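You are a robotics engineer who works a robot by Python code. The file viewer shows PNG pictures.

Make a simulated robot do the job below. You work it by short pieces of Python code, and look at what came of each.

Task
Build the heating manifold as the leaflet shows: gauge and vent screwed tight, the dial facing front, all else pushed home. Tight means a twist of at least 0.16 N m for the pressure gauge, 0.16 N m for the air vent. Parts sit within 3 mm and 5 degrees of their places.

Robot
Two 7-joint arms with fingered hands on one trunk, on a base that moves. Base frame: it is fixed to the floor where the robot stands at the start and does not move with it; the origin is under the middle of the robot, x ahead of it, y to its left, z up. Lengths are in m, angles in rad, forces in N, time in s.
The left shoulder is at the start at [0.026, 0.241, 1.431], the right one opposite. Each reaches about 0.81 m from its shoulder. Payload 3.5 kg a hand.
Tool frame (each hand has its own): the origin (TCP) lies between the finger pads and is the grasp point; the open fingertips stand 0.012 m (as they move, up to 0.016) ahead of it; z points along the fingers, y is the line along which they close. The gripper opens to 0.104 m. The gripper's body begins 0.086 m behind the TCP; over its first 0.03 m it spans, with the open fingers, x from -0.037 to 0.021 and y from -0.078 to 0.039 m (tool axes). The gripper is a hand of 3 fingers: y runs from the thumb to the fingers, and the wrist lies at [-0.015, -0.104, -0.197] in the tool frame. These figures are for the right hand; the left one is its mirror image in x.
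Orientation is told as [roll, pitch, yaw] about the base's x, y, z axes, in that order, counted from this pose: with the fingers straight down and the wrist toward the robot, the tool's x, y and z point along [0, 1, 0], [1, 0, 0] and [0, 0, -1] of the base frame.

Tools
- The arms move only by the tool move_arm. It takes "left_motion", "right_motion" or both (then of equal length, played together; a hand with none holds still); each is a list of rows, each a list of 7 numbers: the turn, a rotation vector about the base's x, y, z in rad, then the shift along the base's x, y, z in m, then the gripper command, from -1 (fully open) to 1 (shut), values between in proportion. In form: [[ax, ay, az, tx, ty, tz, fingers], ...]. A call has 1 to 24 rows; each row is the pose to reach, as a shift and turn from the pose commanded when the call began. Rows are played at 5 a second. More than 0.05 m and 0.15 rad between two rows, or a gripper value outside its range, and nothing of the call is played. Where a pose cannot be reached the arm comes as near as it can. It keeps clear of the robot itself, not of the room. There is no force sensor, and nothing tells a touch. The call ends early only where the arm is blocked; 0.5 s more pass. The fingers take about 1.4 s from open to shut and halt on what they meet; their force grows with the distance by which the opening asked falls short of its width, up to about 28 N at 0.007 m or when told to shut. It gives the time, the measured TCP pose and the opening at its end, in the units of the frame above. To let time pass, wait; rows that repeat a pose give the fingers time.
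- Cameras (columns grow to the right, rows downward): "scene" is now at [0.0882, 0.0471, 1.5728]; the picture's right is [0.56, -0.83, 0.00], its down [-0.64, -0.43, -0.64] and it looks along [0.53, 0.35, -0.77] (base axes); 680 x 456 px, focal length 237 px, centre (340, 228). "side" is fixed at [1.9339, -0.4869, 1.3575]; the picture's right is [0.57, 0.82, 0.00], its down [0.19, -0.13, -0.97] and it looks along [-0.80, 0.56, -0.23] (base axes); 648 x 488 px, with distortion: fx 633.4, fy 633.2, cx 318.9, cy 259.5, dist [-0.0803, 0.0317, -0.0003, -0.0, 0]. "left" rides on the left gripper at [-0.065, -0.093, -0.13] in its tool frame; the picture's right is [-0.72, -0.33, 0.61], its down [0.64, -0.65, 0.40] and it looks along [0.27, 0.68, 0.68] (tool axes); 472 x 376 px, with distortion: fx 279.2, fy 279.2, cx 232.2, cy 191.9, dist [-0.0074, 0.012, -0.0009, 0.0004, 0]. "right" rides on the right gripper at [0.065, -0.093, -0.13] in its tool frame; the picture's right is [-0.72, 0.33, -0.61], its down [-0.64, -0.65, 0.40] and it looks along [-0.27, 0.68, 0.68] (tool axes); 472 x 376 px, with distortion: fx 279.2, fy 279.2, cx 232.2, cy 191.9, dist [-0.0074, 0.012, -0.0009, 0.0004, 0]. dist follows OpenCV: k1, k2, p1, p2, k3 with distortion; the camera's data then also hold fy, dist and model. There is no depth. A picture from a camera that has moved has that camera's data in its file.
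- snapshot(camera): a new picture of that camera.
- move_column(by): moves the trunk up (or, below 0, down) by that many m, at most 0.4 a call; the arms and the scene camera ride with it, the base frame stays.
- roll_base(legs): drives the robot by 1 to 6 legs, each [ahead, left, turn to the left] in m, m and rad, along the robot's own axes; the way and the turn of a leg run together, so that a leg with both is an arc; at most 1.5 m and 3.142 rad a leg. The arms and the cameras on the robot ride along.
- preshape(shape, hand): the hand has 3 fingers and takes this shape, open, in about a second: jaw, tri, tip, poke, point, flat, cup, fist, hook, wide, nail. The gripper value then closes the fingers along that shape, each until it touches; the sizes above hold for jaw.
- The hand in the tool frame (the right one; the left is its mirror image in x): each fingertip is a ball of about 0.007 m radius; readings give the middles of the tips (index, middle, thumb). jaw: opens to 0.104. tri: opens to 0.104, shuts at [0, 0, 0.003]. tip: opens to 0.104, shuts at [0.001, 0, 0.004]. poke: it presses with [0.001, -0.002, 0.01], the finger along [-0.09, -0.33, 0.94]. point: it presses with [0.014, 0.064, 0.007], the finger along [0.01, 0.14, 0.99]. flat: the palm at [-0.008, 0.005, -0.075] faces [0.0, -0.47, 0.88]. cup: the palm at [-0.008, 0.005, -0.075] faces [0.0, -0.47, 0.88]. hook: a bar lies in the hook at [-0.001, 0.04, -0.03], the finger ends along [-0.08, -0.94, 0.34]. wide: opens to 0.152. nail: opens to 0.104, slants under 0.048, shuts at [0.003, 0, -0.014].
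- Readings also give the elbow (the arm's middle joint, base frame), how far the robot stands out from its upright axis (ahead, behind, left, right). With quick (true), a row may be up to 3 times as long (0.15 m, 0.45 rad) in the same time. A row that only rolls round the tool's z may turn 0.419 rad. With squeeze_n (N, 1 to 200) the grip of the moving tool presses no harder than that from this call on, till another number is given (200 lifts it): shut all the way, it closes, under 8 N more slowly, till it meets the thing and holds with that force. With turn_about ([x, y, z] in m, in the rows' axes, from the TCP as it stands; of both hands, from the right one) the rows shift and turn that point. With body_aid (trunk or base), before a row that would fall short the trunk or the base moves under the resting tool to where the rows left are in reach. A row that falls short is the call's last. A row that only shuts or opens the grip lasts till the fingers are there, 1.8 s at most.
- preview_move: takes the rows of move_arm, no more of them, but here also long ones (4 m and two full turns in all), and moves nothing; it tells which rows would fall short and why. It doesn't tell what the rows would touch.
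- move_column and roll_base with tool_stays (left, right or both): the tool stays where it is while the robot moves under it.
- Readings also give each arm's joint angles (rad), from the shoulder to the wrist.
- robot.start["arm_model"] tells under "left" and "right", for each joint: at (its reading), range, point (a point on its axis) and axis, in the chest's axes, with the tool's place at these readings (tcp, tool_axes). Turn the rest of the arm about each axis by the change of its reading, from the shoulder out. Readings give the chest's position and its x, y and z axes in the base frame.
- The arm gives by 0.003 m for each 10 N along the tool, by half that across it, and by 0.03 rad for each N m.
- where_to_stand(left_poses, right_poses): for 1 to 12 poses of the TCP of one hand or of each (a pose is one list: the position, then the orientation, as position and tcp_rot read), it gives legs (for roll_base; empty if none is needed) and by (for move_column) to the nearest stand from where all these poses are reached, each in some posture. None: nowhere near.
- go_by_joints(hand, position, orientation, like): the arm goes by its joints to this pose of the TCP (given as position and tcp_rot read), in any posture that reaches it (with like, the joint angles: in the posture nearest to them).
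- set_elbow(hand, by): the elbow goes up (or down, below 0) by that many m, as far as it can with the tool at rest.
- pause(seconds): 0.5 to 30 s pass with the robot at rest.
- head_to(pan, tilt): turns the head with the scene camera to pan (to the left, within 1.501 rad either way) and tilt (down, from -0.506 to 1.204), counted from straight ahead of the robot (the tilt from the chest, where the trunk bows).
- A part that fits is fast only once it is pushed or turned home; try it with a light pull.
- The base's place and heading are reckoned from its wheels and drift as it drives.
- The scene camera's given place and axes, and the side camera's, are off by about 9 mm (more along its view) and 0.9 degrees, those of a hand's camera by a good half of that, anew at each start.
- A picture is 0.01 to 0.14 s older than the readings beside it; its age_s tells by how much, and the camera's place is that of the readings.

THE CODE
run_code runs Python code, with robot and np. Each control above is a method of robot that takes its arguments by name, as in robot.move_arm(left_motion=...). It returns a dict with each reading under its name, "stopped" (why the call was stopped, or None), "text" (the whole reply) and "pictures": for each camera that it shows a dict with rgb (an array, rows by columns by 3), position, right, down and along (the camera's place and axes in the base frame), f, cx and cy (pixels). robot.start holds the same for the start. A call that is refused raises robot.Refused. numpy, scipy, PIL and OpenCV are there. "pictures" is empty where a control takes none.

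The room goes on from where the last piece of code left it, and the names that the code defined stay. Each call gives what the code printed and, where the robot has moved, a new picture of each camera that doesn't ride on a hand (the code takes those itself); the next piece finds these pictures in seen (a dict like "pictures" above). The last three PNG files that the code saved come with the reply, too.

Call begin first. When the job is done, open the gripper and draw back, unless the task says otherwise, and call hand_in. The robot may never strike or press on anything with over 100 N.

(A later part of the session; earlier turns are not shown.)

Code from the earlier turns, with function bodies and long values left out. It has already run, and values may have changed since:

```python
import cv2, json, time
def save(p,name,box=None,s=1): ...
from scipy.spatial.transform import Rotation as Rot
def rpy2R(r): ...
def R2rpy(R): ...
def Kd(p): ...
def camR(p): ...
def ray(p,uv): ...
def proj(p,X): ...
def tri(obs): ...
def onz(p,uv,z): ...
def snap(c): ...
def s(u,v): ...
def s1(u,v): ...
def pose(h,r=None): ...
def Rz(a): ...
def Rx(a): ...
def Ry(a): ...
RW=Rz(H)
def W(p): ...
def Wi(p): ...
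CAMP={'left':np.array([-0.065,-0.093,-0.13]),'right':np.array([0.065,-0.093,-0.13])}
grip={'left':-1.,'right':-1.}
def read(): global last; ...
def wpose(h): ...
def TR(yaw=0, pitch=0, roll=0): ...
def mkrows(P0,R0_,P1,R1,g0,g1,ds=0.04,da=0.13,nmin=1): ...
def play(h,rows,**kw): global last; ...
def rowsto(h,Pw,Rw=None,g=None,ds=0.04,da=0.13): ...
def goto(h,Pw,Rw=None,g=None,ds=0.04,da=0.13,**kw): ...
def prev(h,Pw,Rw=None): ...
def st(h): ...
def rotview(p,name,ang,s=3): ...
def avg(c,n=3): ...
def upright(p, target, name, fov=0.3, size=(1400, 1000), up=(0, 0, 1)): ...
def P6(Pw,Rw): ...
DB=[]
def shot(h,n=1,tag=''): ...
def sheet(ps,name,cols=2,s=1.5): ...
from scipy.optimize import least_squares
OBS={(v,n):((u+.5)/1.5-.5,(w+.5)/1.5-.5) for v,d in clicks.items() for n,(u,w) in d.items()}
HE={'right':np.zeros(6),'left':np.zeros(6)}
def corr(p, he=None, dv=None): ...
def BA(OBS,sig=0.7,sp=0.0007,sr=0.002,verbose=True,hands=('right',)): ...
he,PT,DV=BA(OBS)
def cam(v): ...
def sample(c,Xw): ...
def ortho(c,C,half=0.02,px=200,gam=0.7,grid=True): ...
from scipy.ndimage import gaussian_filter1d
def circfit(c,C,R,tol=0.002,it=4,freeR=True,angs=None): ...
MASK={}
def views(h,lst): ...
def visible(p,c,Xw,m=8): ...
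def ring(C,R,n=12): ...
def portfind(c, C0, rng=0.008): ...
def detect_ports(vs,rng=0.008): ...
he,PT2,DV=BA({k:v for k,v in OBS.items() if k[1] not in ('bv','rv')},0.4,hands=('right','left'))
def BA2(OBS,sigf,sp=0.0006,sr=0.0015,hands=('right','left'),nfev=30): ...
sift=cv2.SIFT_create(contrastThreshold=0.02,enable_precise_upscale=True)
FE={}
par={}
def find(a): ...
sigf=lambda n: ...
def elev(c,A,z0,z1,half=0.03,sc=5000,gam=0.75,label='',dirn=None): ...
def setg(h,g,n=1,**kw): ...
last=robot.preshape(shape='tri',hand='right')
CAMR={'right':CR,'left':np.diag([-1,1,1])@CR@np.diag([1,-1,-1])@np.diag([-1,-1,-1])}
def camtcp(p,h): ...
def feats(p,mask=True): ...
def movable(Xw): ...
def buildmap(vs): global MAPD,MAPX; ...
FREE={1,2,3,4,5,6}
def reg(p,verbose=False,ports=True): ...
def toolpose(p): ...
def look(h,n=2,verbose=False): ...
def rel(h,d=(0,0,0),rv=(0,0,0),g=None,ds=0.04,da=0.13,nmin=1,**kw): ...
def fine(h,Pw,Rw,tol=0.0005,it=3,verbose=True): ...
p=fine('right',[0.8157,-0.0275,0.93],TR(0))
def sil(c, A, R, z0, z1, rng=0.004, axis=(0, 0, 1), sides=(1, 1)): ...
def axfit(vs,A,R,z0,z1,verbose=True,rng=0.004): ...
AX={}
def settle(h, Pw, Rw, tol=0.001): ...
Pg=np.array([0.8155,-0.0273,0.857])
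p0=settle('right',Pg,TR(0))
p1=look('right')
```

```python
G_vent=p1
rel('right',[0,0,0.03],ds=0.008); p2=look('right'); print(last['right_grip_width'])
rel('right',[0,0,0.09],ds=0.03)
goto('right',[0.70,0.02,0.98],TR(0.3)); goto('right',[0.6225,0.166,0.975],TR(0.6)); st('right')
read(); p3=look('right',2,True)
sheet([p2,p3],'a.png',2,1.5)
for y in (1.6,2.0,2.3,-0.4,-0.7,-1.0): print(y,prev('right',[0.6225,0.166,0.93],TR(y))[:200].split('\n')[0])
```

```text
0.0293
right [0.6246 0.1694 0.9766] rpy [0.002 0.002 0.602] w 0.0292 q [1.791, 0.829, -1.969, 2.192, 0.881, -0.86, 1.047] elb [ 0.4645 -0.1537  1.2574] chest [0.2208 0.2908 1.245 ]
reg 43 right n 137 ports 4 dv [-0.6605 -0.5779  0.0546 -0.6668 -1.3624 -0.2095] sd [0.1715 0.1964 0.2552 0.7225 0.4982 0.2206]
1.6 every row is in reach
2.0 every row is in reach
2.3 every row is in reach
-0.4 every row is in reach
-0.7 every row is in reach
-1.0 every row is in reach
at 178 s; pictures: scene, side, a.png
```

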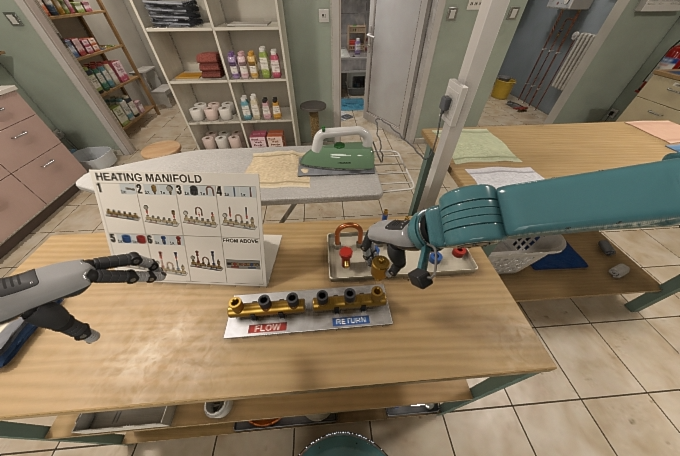

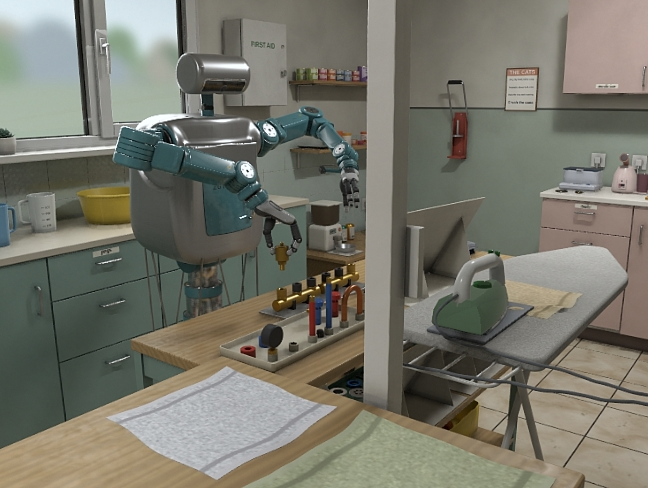

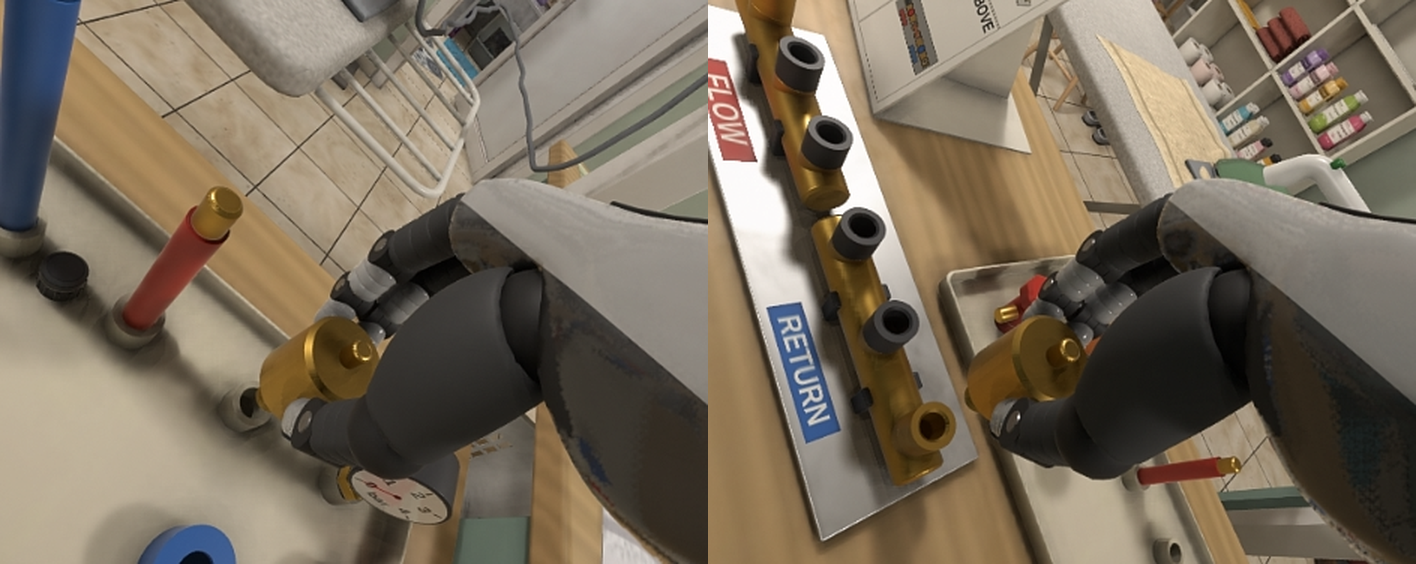

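```python
def fakecam(h,Pw,Rw):
    R=RW@Rw@CAMR[h]; p=dict(DB[0]); p.update(position=W(np.array(Pw)+Rw@CAMP[h]),right=R[:,0],down=R[:,1],along=R[:,2],hand=h); return corr(p)
for Pw,a in [([0.56,0.40,0.95],(-1.15,0.55)),([0.56,0.38,0.94],(-1.0,0.6)),([0.55,0.36,0.93],(-0.8,0.6))]:
    c=fakecam('left',Pw,TR(*a)); print(Wi(c['position']),proj(c,[W([0.623,0.166,0.87]),W([0.623,0.166,0.96])]).ravel(),prev('left',Pw,TR(*a)).split('\n')[0])
setg('left',0.8)
goto('left',[0.55,0.50,0.98],TR(-1.0,0.6)); goto('left',[0.56,0.38,0.94],TR(-1.0,0.6)); st('left')
obs=[]
for y in (0.3,1.8):
    goto('right',[0.6225,0.166,0.945],TR(y)); read(); pr=look('right',2,True); pl=look('left',3,True); obs.append((pr,pl)); print(pr['TP'],R2rpy(pr['TR']))
sheet([obs[0][1],obs[1][1]],'a.png',2,1.5)
sheet([elev(cam(o[1]),PT['P6'],0.85,0.98,label='left') for o in obs]+[elev(cam(o[0]),PT['P6'],0.85,0.98,label='right') for o in obs],'b.png',4,1.15)
```

```text
[0.4379 0.5113 1.0124] [296.7957 178.2141 254.2738 133.5526] every row is in reach
[0.4211 0.4743 0.9948] [315.2473 172.7243 269.4629 123.1656] every row is in reach
[0.3951 0.4248 0.9848] [327.1008 160.7239 277.6922 106.0476] every row is in reach
STOP None ['left hand out of reach, approached as far as the arm can: row 3 (row 3: joint 5 at its end (1 is at the shoulder); short by 0.022 m and 0.07 rad)']
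left [0.5577 0.3817 0.9409] rpy [-0.002 -0.595 -0.995] w 0.0102 q [1.119, 1.147, -1.749, 2.286, 2.517, 0.265, -1.504] elb [0.3666 0.7949 1.1511] chest [0.2228 0.2906 1.2377]
reg 44 right n 72 ports 3 dv [ 0.3693  0.096  -0.784   0.0896 -1.0242  0.091 ] sd [0.1678 0.2582 0.2713 0.9648 0.6009 0.5895]
reg 45 left n 20 ports 0 dv [-0.7393  0.3037 -0.3655  0.3362 -0.0178 -0.6454] sd [0.7237 0.5415 0.5651 1.3766 1.1768 1.3836]
[0.6204 0.1667 0.9468] [0.0056 0.0026 0.3004]
reg 46 right n 24 ports 1 dv [-0.6673 -0.3053 -0.5578 -0.7389  0.2121 -0.5468] sd [0.3422 0.3773 0.6347 1.2286 1.3379 1.1446]
reg 47 left n 18 ports 0 dv [-0.3646  0.0294 -0.1495 -0.0018  1.7299  0.286 ] sd [0.6142 0.5108 0.5413 1.343  1.2924 1.2399]
[0.6211 0.1659 0.9432] [-0.0011 -0.003   1.7969]
at 188 s; pictures: scene, side, a.png, b.png
```

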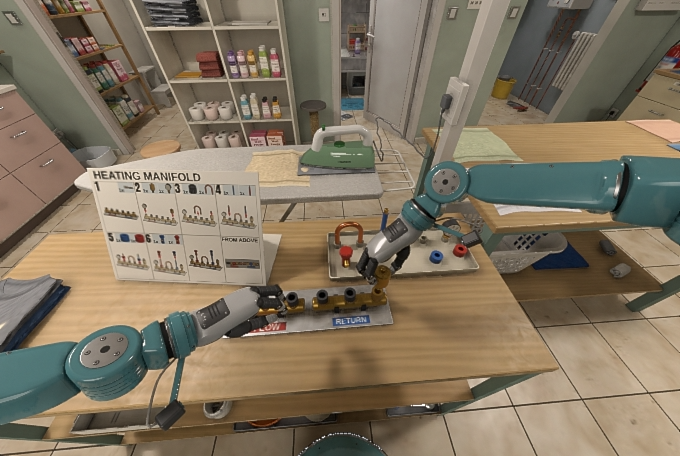

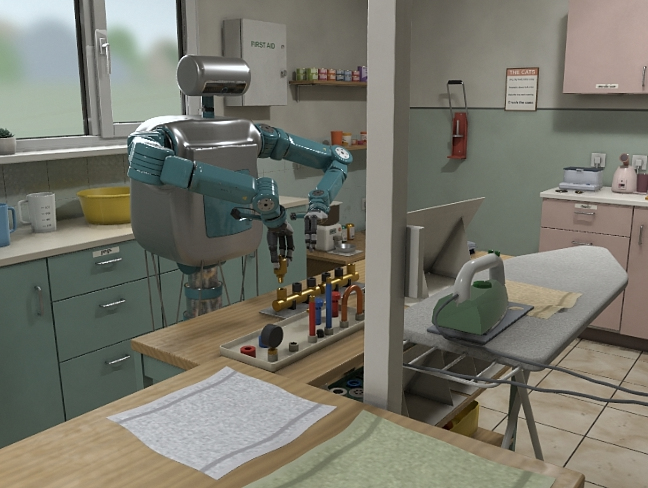

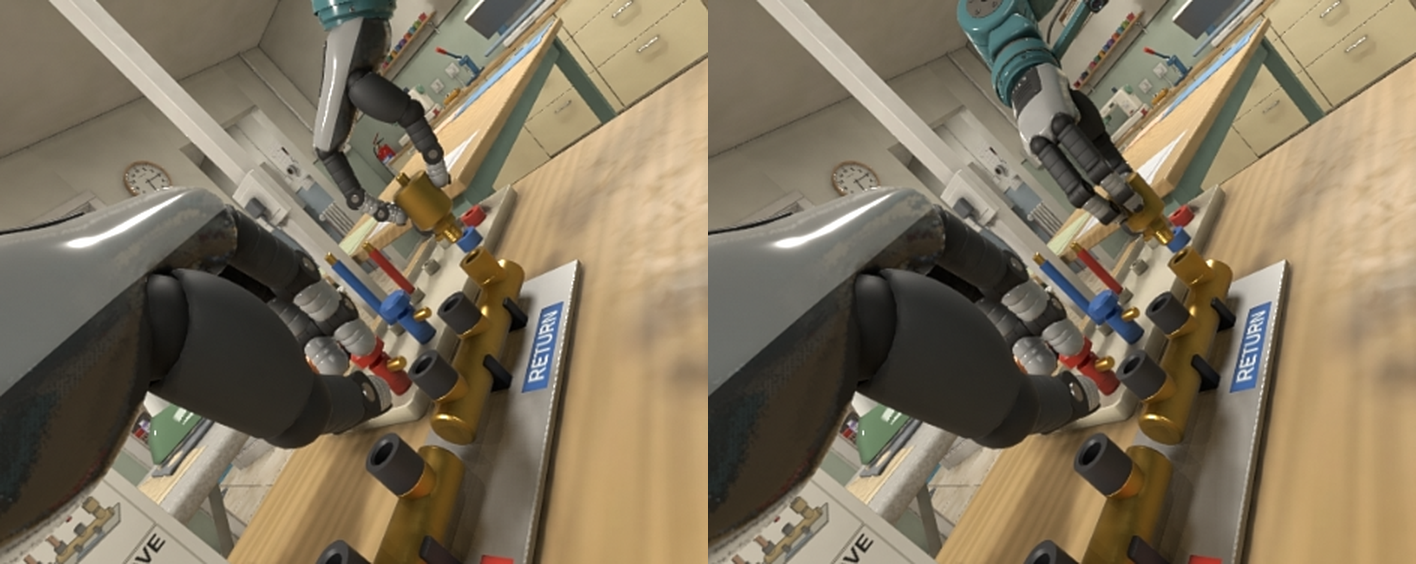

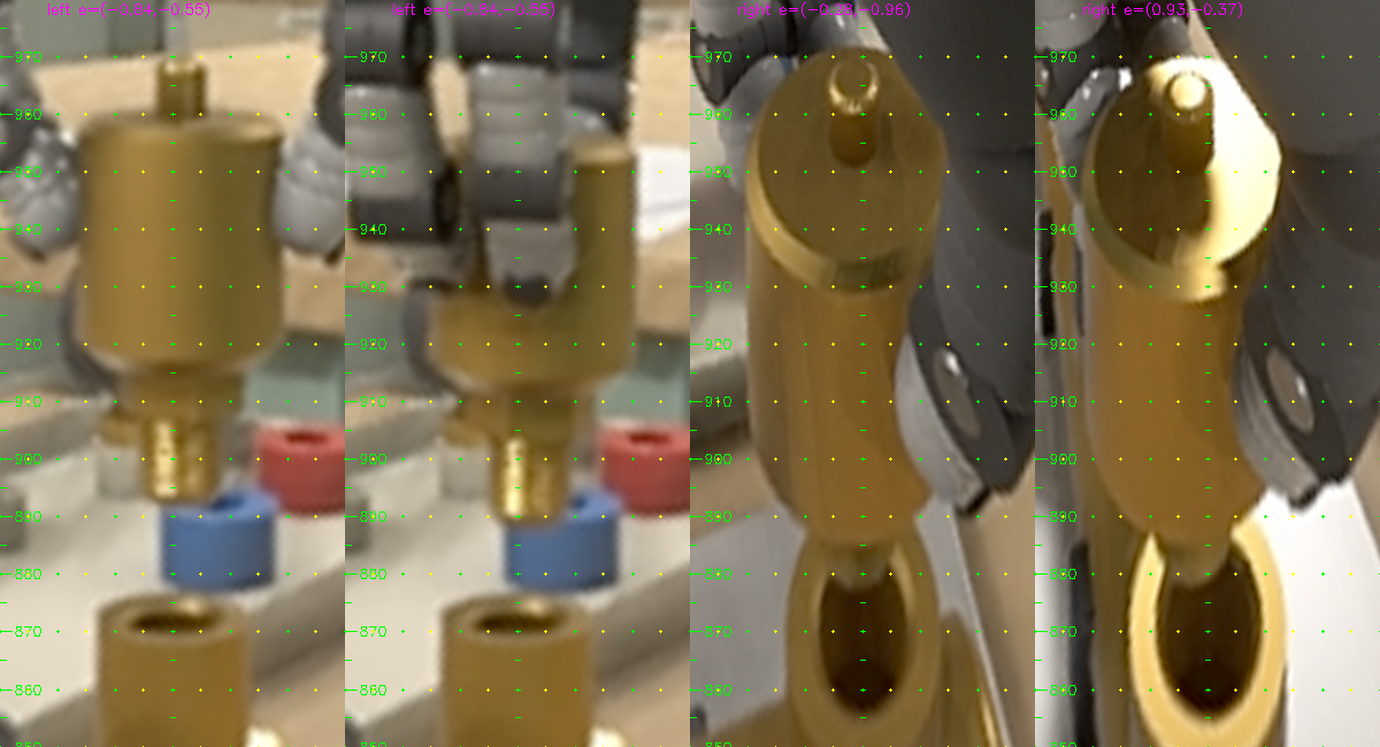

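```python
At=np.array([0.001,0.0005,0])
yaw=1.8
Pt=np.r_[PT['P6'][:2],0.931]-TR(yaw)@At
goto('right',Pt,TR(yaw),ds=0.01); pr=settle('right',Pt,TR(yaw),0.0006); pl=look('left',3)
def both(pr,pl,A,z0,z1,name='b.png',half=0.03,sc=6000):
    sheet([elev(cam(pl),A,z0,z1,half,sc,label='left'),elev(cam(pr),A,z0,z1,half,sc,label='right')],name,2,1.3)
both(pr,pl,PT['P6'],0.85,0.96)
for R,z0,z1 in ((0.0135,0.855,0.869),(0.007,0.879,0.889),(0.0175,0.904,0.912)): print(sil(cam(pl),PT['P6'][:2],R,z0,z1)[1:4])
```

```text
err mm [ 0.4639  0.5275 -0.6824] mrad [-4.4261 -0.2997  3.6574]
  now [ 0.6682  0.0665 -0.7984] [ 4.974  -1.3431 -4.3855]
(np.float64(-0.00030000000000002247), np.float64(0.013), np.float64(0.8934422861176037))
(np.float64(0.0003999999999999733), np.float64(0.006500000000000001), np.float64(1.0938320613277668))
(np.float64(0.001449999999999967), np.float64(0.017300000000000003), np.float64(0.8429614631860834))
at 190 s; pictures: scene, side, b.png
```

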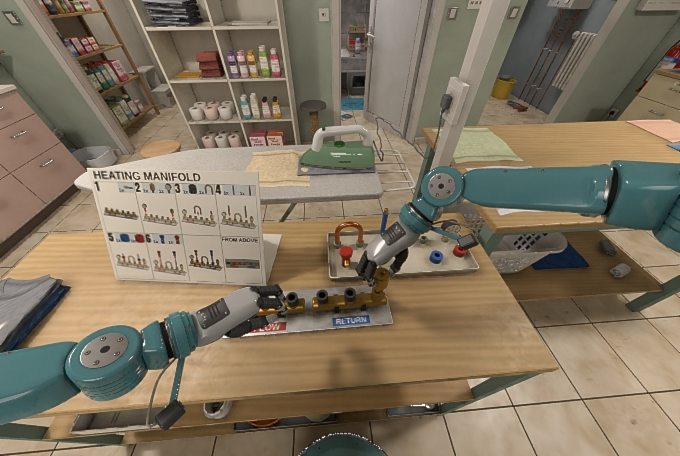

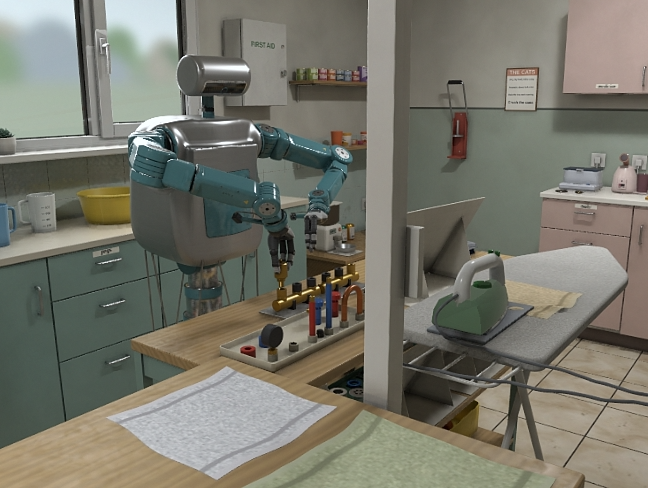

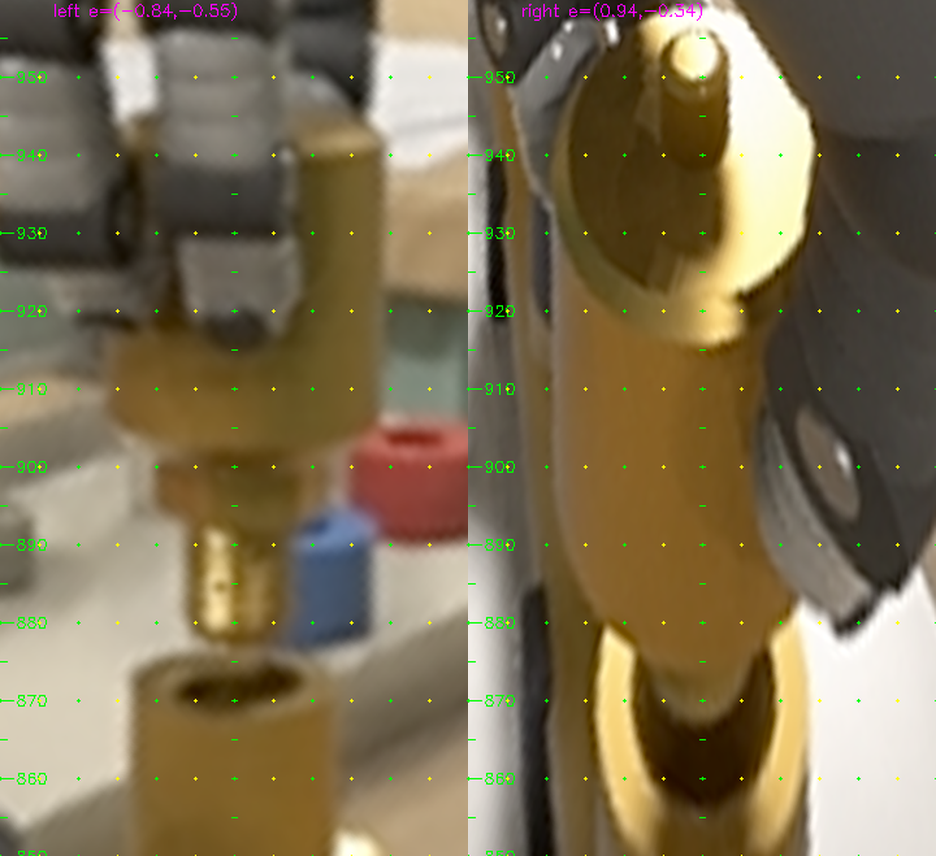

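```python
def plane(c,A,z0,z1,u0,u1,sc=5000):
    o=Wi(c['position']); d=np.array([A[0]-o[0],A[1]-o[1]]); d/=np.linalg.norm(d); e=np.array([d[1],-d[0]])
    U,V=np.meshgrid(u0+(np.arange(int(round((u1-u0)*sc)))+.5)/sc,z1-(np.arange(int(round((z1-z0)*sc)))+.5)/sc)
    return sample(c,np.stack([A[0]+U*e[0],A[1]+U*e[1],V],-1))
def track(cref,c,A,z0,z1,u0,u1,dz=(-0.03,0.005),du=0.004,sc=5000):
    T=plane(cref,A,z0,z1,u0,u1,sc); I=plane(c,A,z0+dz[0],z1+dz[1],u0-du,u1+du,sc)
    m=cv2.matchTemplate(I,T,cv2.TM_CCOEFF_NORMED); y,x=np.unravel_index(m.argmax(),m.shape)
    return np.round([(x/sc-du)*1000,(dz[1]-y/sc)*1000,m.max()],2)
def lcam(ref,n=2):
    p=avg('left',n); c=dict(cam(ref)); c['rgb']=p['rgb']; return c
REF=pl; cref=cam(pl)
rel('right',[0.0008,0.0001,0])
log=[];zc=0
for k in range(6):
    rel('right',[0,0,-0.0025]); zc-=2.5; read(); c=lcam(REF); pr=look('right',1)
    print(zc,'hand',pr['TP'],wpose('right')[0][2],'vent',track(cref,c,PT['P6'],0.893,0.915,-0.017,0.021),'finger',track(cref,c,PT['P6'],0.915,0.945,-0.01,0.01),'port',track(cref,c,PT['P6'],0.84,0.868,-0.02,0.02,(-0.003,0.003)))
    log.append(elev(c,PT['P6'],0.85,0.95,0.022))
    if track(cref,c,PT['P6'],0.893,0.915,-0.017,0.021)[1]-zc>2.5: break
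sheet(log,'a.png',6,1.05)
```

```text
-2.5 hand [0.6248 0.1655 0.9292] 0.9291000000000003 vent [-0.6  -0.8   0.93] finger [-1.   -2.6   0.98] port [0. 0. 1.]
-5.0 hand [0.6232 0.166  0.9274] 0.9262000000000002 vent [ 0.8  -3.4   0.87] finger [ 0.   -5.    0.97] port [0. 0. 1.]
-7.5 hand [0.624  0.1663 0.9234] 0.9242000000000002 vent [-0.2  -4.2   0.77] finger [-0.8  -8.2   0.97] port [0. 0. 1.]
at 194 s; pictures: scene, side, a.png
```

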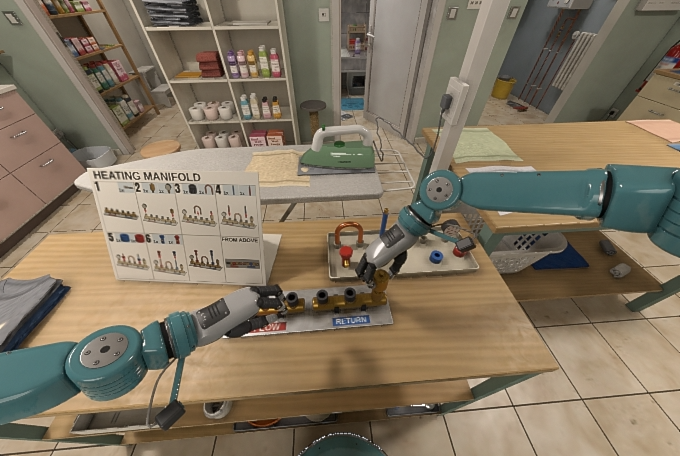

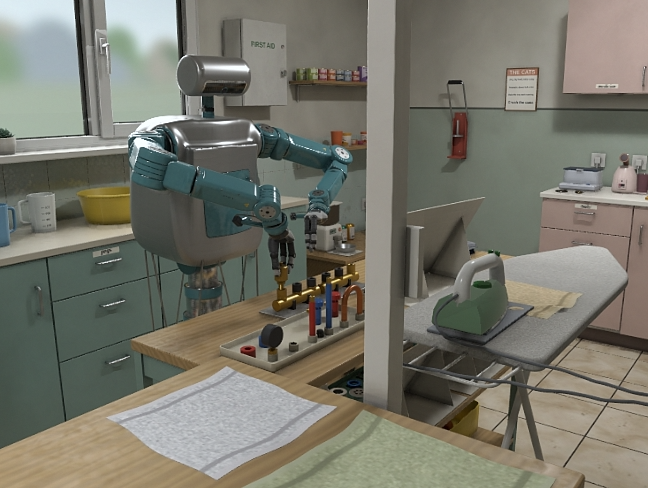

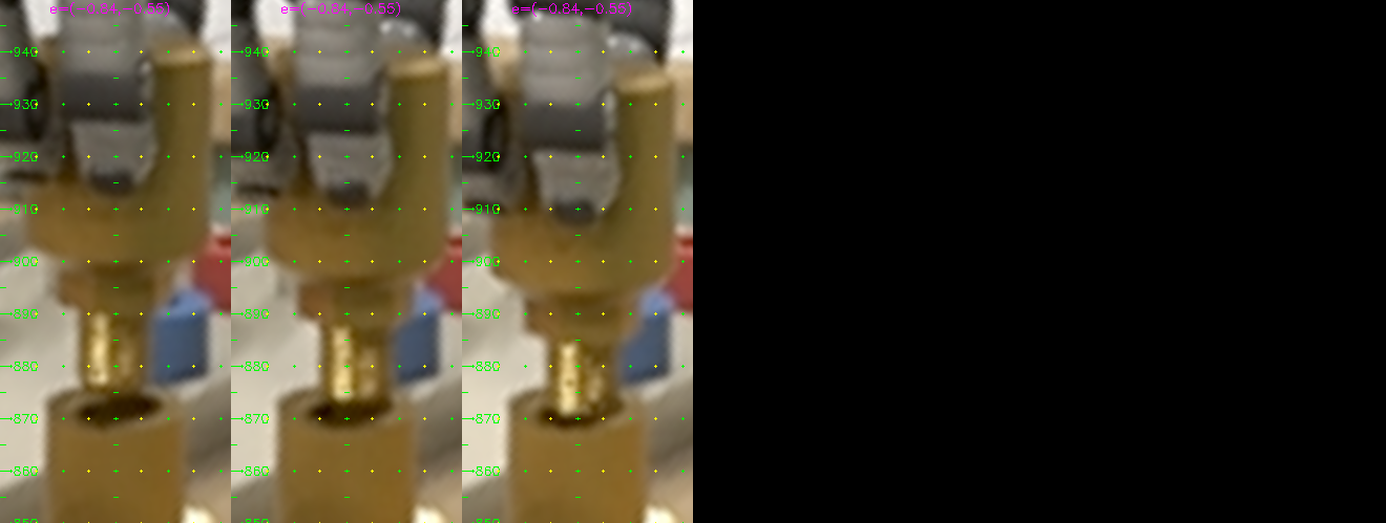

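```python
log=[]
def vz(c): return track(cref,c,PT['P6'],0.894,0.912,-0.007,0.009)
for k in range(6):
    rel('right',[0,0,-0.002]); zc-=2; read(); c=lcam(REF); pr=look('right',1)
    f_=track(cref,c,PT['P6'],0.915,0.945,-0.01,0.01);t_=track(cref,c,PT['P6'],0.934,0.947,0.010,0.018)
    print(zc,'hand',pr['TP'],wpose('right')[0][2],'vent',vz(c),t_,'finger',f_,'port',track(cref,c,PT['P6'],0.84,0.868,-0.02,0.02,(-0.003,0.003)))
    log.append(elev(c,PT['P6'],0.85,0.95,0.022))
    if t_[1]-zc>1.8: break
sheet(log,'a.png',6,1.05)
```

```text
-9.5 hand [0.624  0.166  0.9216] 0.9224000000000002 vent [ -0.4  -10.6    0.94] [-0.8  -9.8   0.95] finger [ -1.   -11.     0.97] port [0. 0. 1.]
-11.5 hand [0.624  0.1659 0.9191] 0.9189000000000003 vent [ -0.4  -13.     0.93] [ -1.   -12.6    0.93] finger [ -0.8  -13.6    0.98] port [0. 0. 1.]
-13.5 hand [0.624  0.1658 0.9185] 0.9179000000000003 vent [ -0.4  -14.4    0.92] [ -0.8  -14.     0.94] finger [ -0.8  -15.2    0.98] port [0. 0. 1.]
-15.5 hand [0.6247 0.1665 0.9152] 0.9146000000000002 vent [ -1.   -17.4    0.88] [ -1.6  -17.     0.93] finger [ -1.6  -18.2    0.96] port [0. 0. 1.]
-17.5 hand [0.6246 0.1664 0.915 ] 0.9143000000000002 vent [ -1.2  -17.4    0.89] [ -1.6  -17.     0.93] finger [ -1.8  -18.4    0.96] port [-0.2  0.   1. ]
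-19.5 hand [0.6249 0.1673 0.9143] 0.9134000000000002 vent [ -1.2  -17.6    0.92] [ -1.8  -17.     0.93] finger [ -2.6  -18.8    0.97] port [-0.4   0.    0.99]
at 200 s; pictures: scene, side, a.png
```

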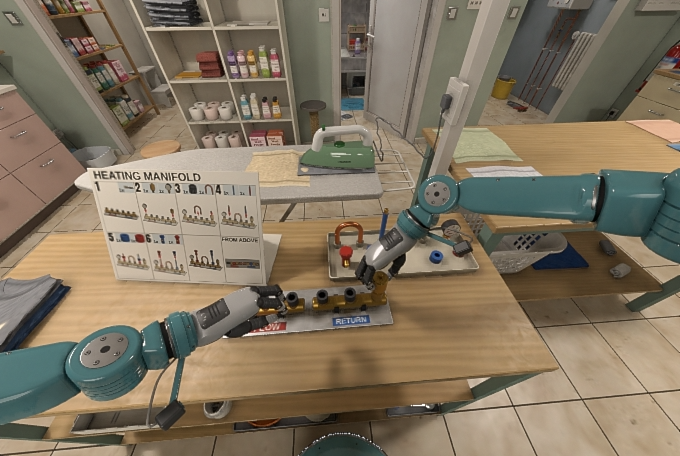

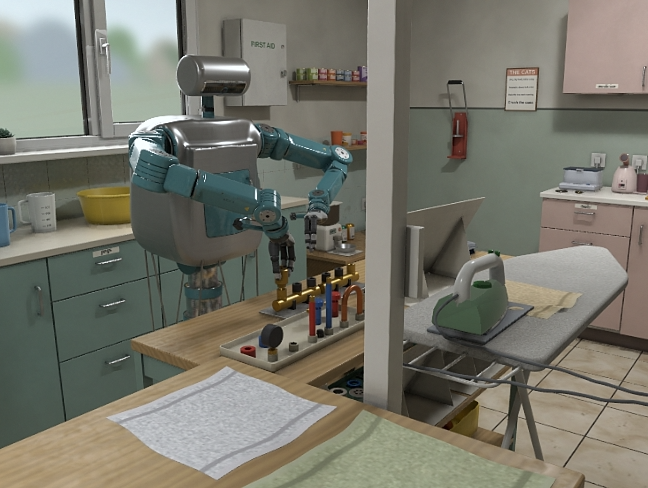

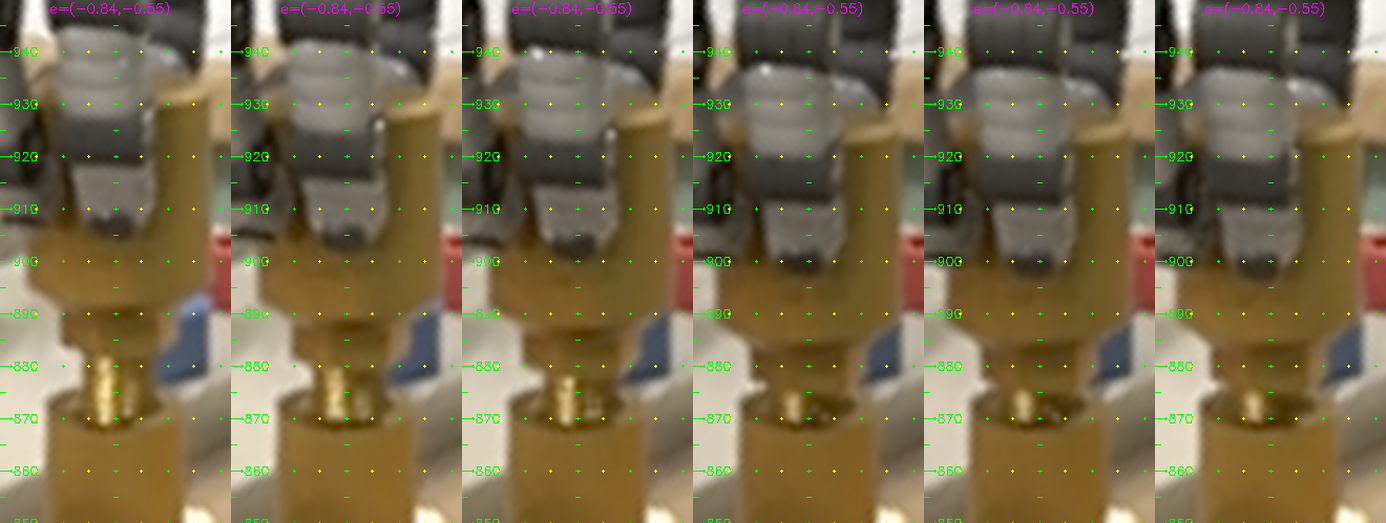

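```python
def twist(h,ang,axis,dz=0,da=0.1,**kw):
    # rotate about vertical through the point 'axis' (tool-frame offset), work frame angle
    P,R=wpose(h); r=-(R@axis); r[2]=0
    n=int(np.ceil(abs(ang)/da))
    rows=[[0,0,ang*k/n]+list(W((Rz(ang*k/n)-np.eye(3))@r+np.array([0,0,dz*k/n])))+[grip[h]] for k in range(1,n+1)]
    return play(h,rows,**kw)
def vtop(c): return track(cref,c,PT['P6'],0.894,0.912,-0.007,0.009)
def plate(c): return track(cref,c,[0.58,0.22],0.79,0.82,-0.03,0.03,(-0.004,0.004))
def bg(c): return track(cref,c,[0.752,0.152],0.82,0.87,-0.03,0.03,(-0.004,0.004))
rel('right',[0,0,0.001])
log=[];yc=1.8
for k in range(3):
    twist('right',-0.4,At,-0.0002); yc-=0.4; read(); c=lcam(REF); pr=look('right',1)
    print(round(yc,2),'hand',pr['TP'],R2rpy(pr['TR']),'w',last['right_grip_width'],'vent',vz(c),'port',track(cref,c,PT['P6'],0.84,0.868,-0.02,0.02,(-0.003,0.003)),'plate',plate(c),'bg',bg(c))
    log.append(elev(c,PT['P6'],0.85,0.95,0.022))
sheet(log,'a.png',6,1.3)
```

```text
1.4 hand [0.6253 0.1663 0.9144] [-0.0015 -0.0021  1.3984] w 0.0274 vent [ -1.6  -17.6    0.77] port [-0.2  0.   1. ] plate [-0.2   0.    0.99] bg [-0.2 -0.2  1. ]
1.0 hand [0.625  0.1653 0.9145] [-0.0021  0.      0.9995] w 0.0273 vent [  0.4  -17.8    0.82] port [0.   0.   0.99] plate [0. 0. 1.] bg [0. 0. 1.]
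0.6 hand [0.6246 0.1647 0.9143] [-0.0019 -0.0021  0.5989] w 0.0272 vent [ -1.6  -18.     0.77] port [-0.2 -0.2  1. ] plate [0. 0. 1.] bg [0. 0. 1.]
at 206 s; pictures: scene, side, a.png
```

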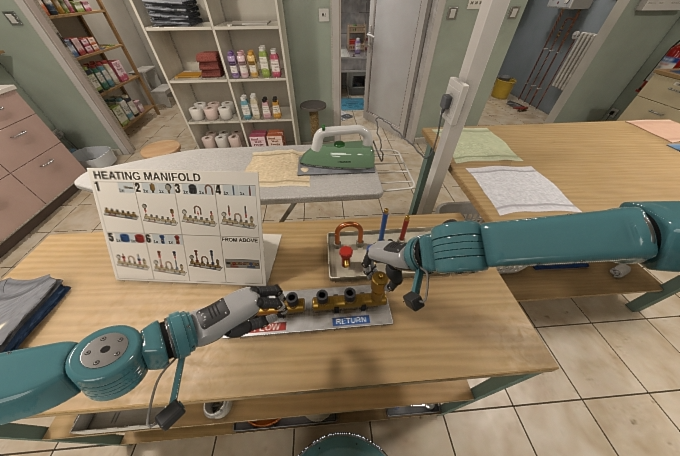

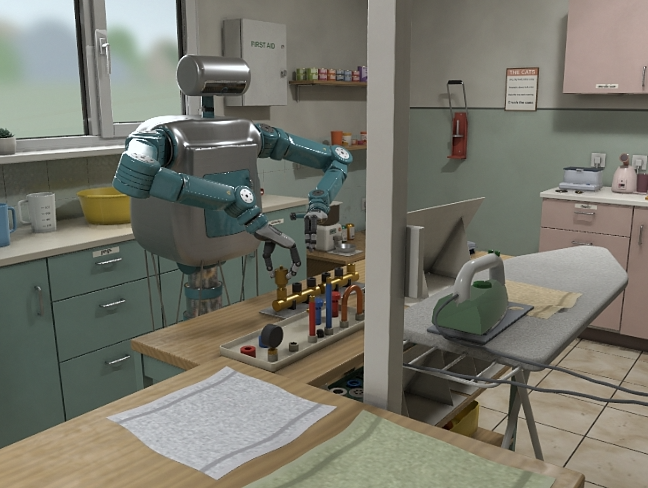

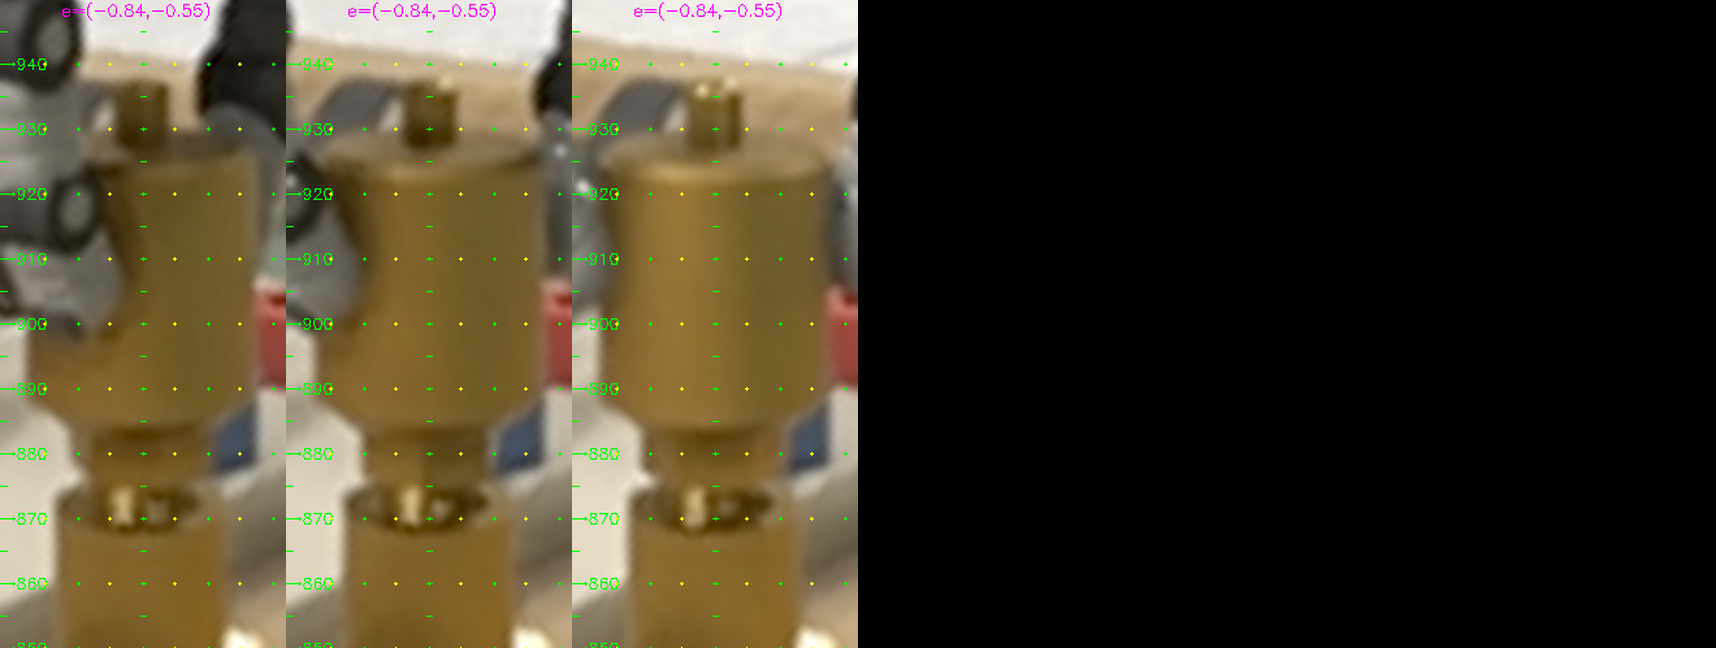

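```python
def vstep(n,ang=-0.4,dz=-0.0002):
    global yc
    log=[]
    for k in range(n):
        ok=twist('right',ang,At,dz); yc+=ang; read(); c=lcam(REF,3); pr=look('right',1)
        print(round(yc,2),'hand',pr['TP'],R2rpy(pr['TR']),'w',last['right_grip_width'],'vent',vz(c),'port',track(cref,c,PT['P6'],0.84,0.868,-0.02,0.02,(-0.003,0.003)),'plate',plate(c),'bg',bg(c))
        log.append(elev(c,PT['P6'],0.86,0.945,0.022))
        if not ok: break
    print(last['right_fingertips'],last['right_joint angles'])
    return log
log=vstep(4,-0.35)
sheet(log,'a.png',6,1.3)
```

```text
0.25 hand [0.6242 0.1644 0.914 ] [-0.0038 -0.0004  0.2484] w 0.0289 vent [  0.6  -18.     0.72] port [-0.4  -0.2   0.99] plate [-0.2 -0.2  1. ] bg [-0.2 -0.2  1. ]
-0.1 hand [0.6236 0.1644 0.9134] [ 0.0044  0.0005 -0.0986] w 0.0289 vent [  0.   -18.4    0.83] port [-0.6  -0.2   0.99] plate [-0.4  -0.2   0.98] bg [-0.6  -0.2   0.99]
-0.45 hand [0.6229 0.1643 0.9127] [-0.0032 -0.004  -0.4493] w 0.0305 vent [ -2.   -18.4    0.77] port [-0.6  -0.4   0.99] plate [-0.4  -0.2   0.99] bg [-0.6  -0.4   0.99]
-0.8 hand [0.6224 0.1643 0.9119] [-0.0003 -0.0015 -0.8017] w 0.0308 vent [  0.4 -18.4   0.8] port [-0.4  -0.2   0.99] plate [-0.4   0.    0.98] bg [-0.4 -0.2  1. ]
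[[0.0077, 0.021, 0.0034], [-0.0088, 0.0192, 0.0033], [0.0009, -0.0229, 0.0026]] [1.407, 0.414, -1.719, 1.969, 0.794, -1.909, 2.349]
at 213 s; pictures: scene, side, a.png
```

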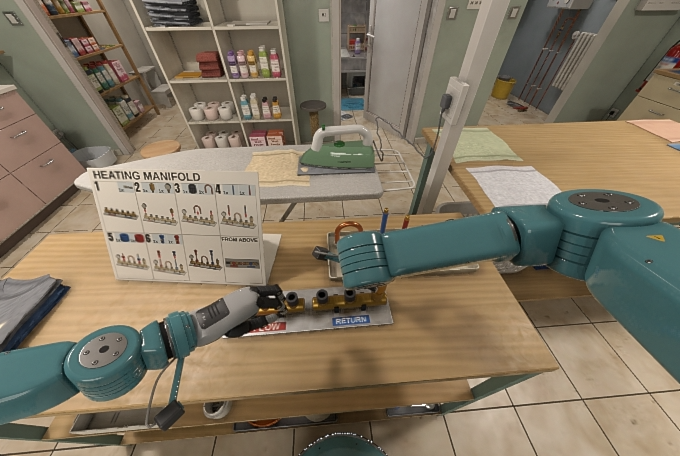

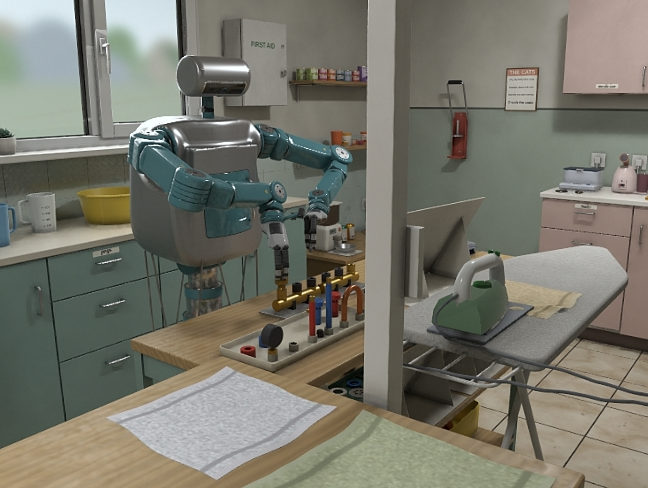

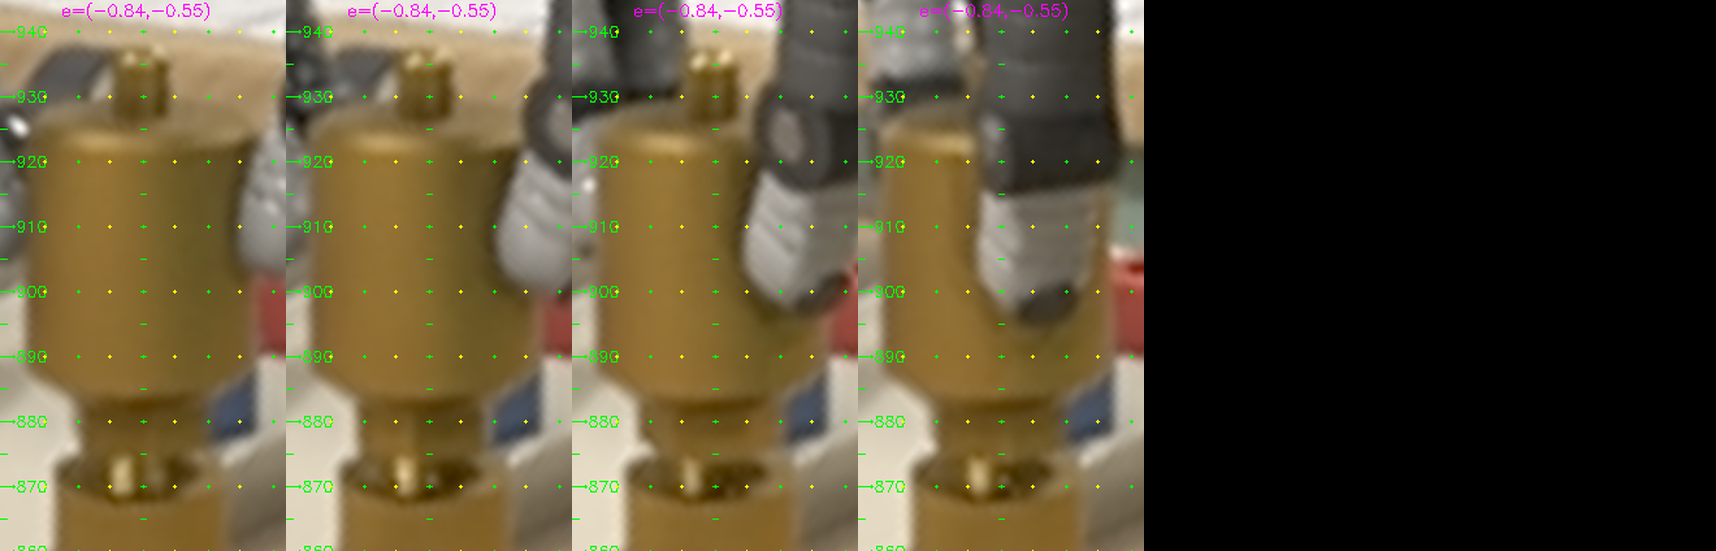

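```python
def regrip(h,A,z,yaw,At,gopen,sq):
    global yc
    setg(h,gopen); read()
    P,R=wpose(h); y0=R2rpy(R)[2]
    twist(h,yaw-y0,At,z-P[2],da=0.14)
    Pt=np.r_[A[:2],z]-TR(yaw)@At
    settle(h,Pt,TR(yaw),0.0007); yc=yaw
    setg(h,1,squeeze_n=sq); read(); print('w',last[h+'_grip_width'],last[h+'_fingertips'])
rel('right',[0,0,0.002])
At=np.array([0.0003,0.0008,0])
regrip('right',PT['P6'],0.914,1.8,At,-0.2,15)
c=lcam(REF,3); print(vz(c)); l0=[elev(c,PT['P6'],0.86,0.945,0.022)]
rel('right',[0,0,-0.0005])
log=vstep(7,-0.37,-0.00012)
sheet(l0+log,'a.png',4,1.3)
```

```text
err mm [-0.6919 -0.1705 -0.0941] mrad [ 4.831   0.3628 -3.6978]
  now [-0.2045  0.0993 -0.0003] [ 4.886   0.1037 -0.8129]
w 0.0308 [[0.0084, 0.022, 0.0039], [-0.0077, 0.0228, 0.0035], [-0.0001, -0.0223, 0.0027]]
[ -0.4  -18.4    0.82]
1.43 hand [0.623  0.1656 0.9128] [ 0.0002 -0.0004  1.4274] w 0.0287 vent [  0.2  -18.4    0.88] port [0. 0. 1.] plate [0.  0.2 1. ] bg [0. 0. 1.]
1.06 hand [0.6231 0.1653 0.9135] [-0.0018  0.0001  1.059 ] w 0.0274 vent [ -2.   -18.6    0.77] port [0. 0. 1.] plate [0. 0. 1.] bg [0. 0. 1.]
0.69 hand [0.6232 0.1648 0.9134] [-0.0013 -0.0022  0.6873] w 0.0264 vent [  0.4  -18.6    0.69] port [0.2  0.   0.99] plate [0. 0. 1.] bg [0.2 0.  1. ]
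0.32 hand [0.623  0.1653 0.9132] [-0.0001 -0.0017  0.3172] w 0.026 vent [ -0.2  -18.8    0.82] port [-0.2  0.   1. ] plate [0. 0. 1.] bg [0. 0. 1.]
-0.05 hand [0.6231 0.1656 0.9128] [-0.0054 -0.0036 -0.0523] w 0.0269 vent [ -0.6  -18.8    0.73] port [0.2 0.  1. ] plate [0. 0. 1.] bg [0. 0. 1.]
-0.42 hand [0.6231 0.1658 0.9122] [ 0.0003 -0.0021 -0.4226] w 0.0274 vent [  0.8  -18.8    0.79] port [-0.2  0.   1. ] plate [0. 0. 1.] bg [0. 0. 1.]
-0.79 hand [0.6226 0.1657 0.912 ] [-0.0019 -0.0005 -0.7964] w 0.0277 vent [ -0.4  -19.2    0.85] port [-0.2  0.   1. ] plate [0. 0. 1.] bg [0. 0. 1.]
[[0.0084, 0.021, 0.0043], [-0.0088, 0.0209, 0.0047], [0.0003, -0.0223, 0.0031]] [1.405, 0.41, -1.717, 1.967, 0.794, -1.909, 2.342]
at 235 s; pictures: scene, side, a.png
```

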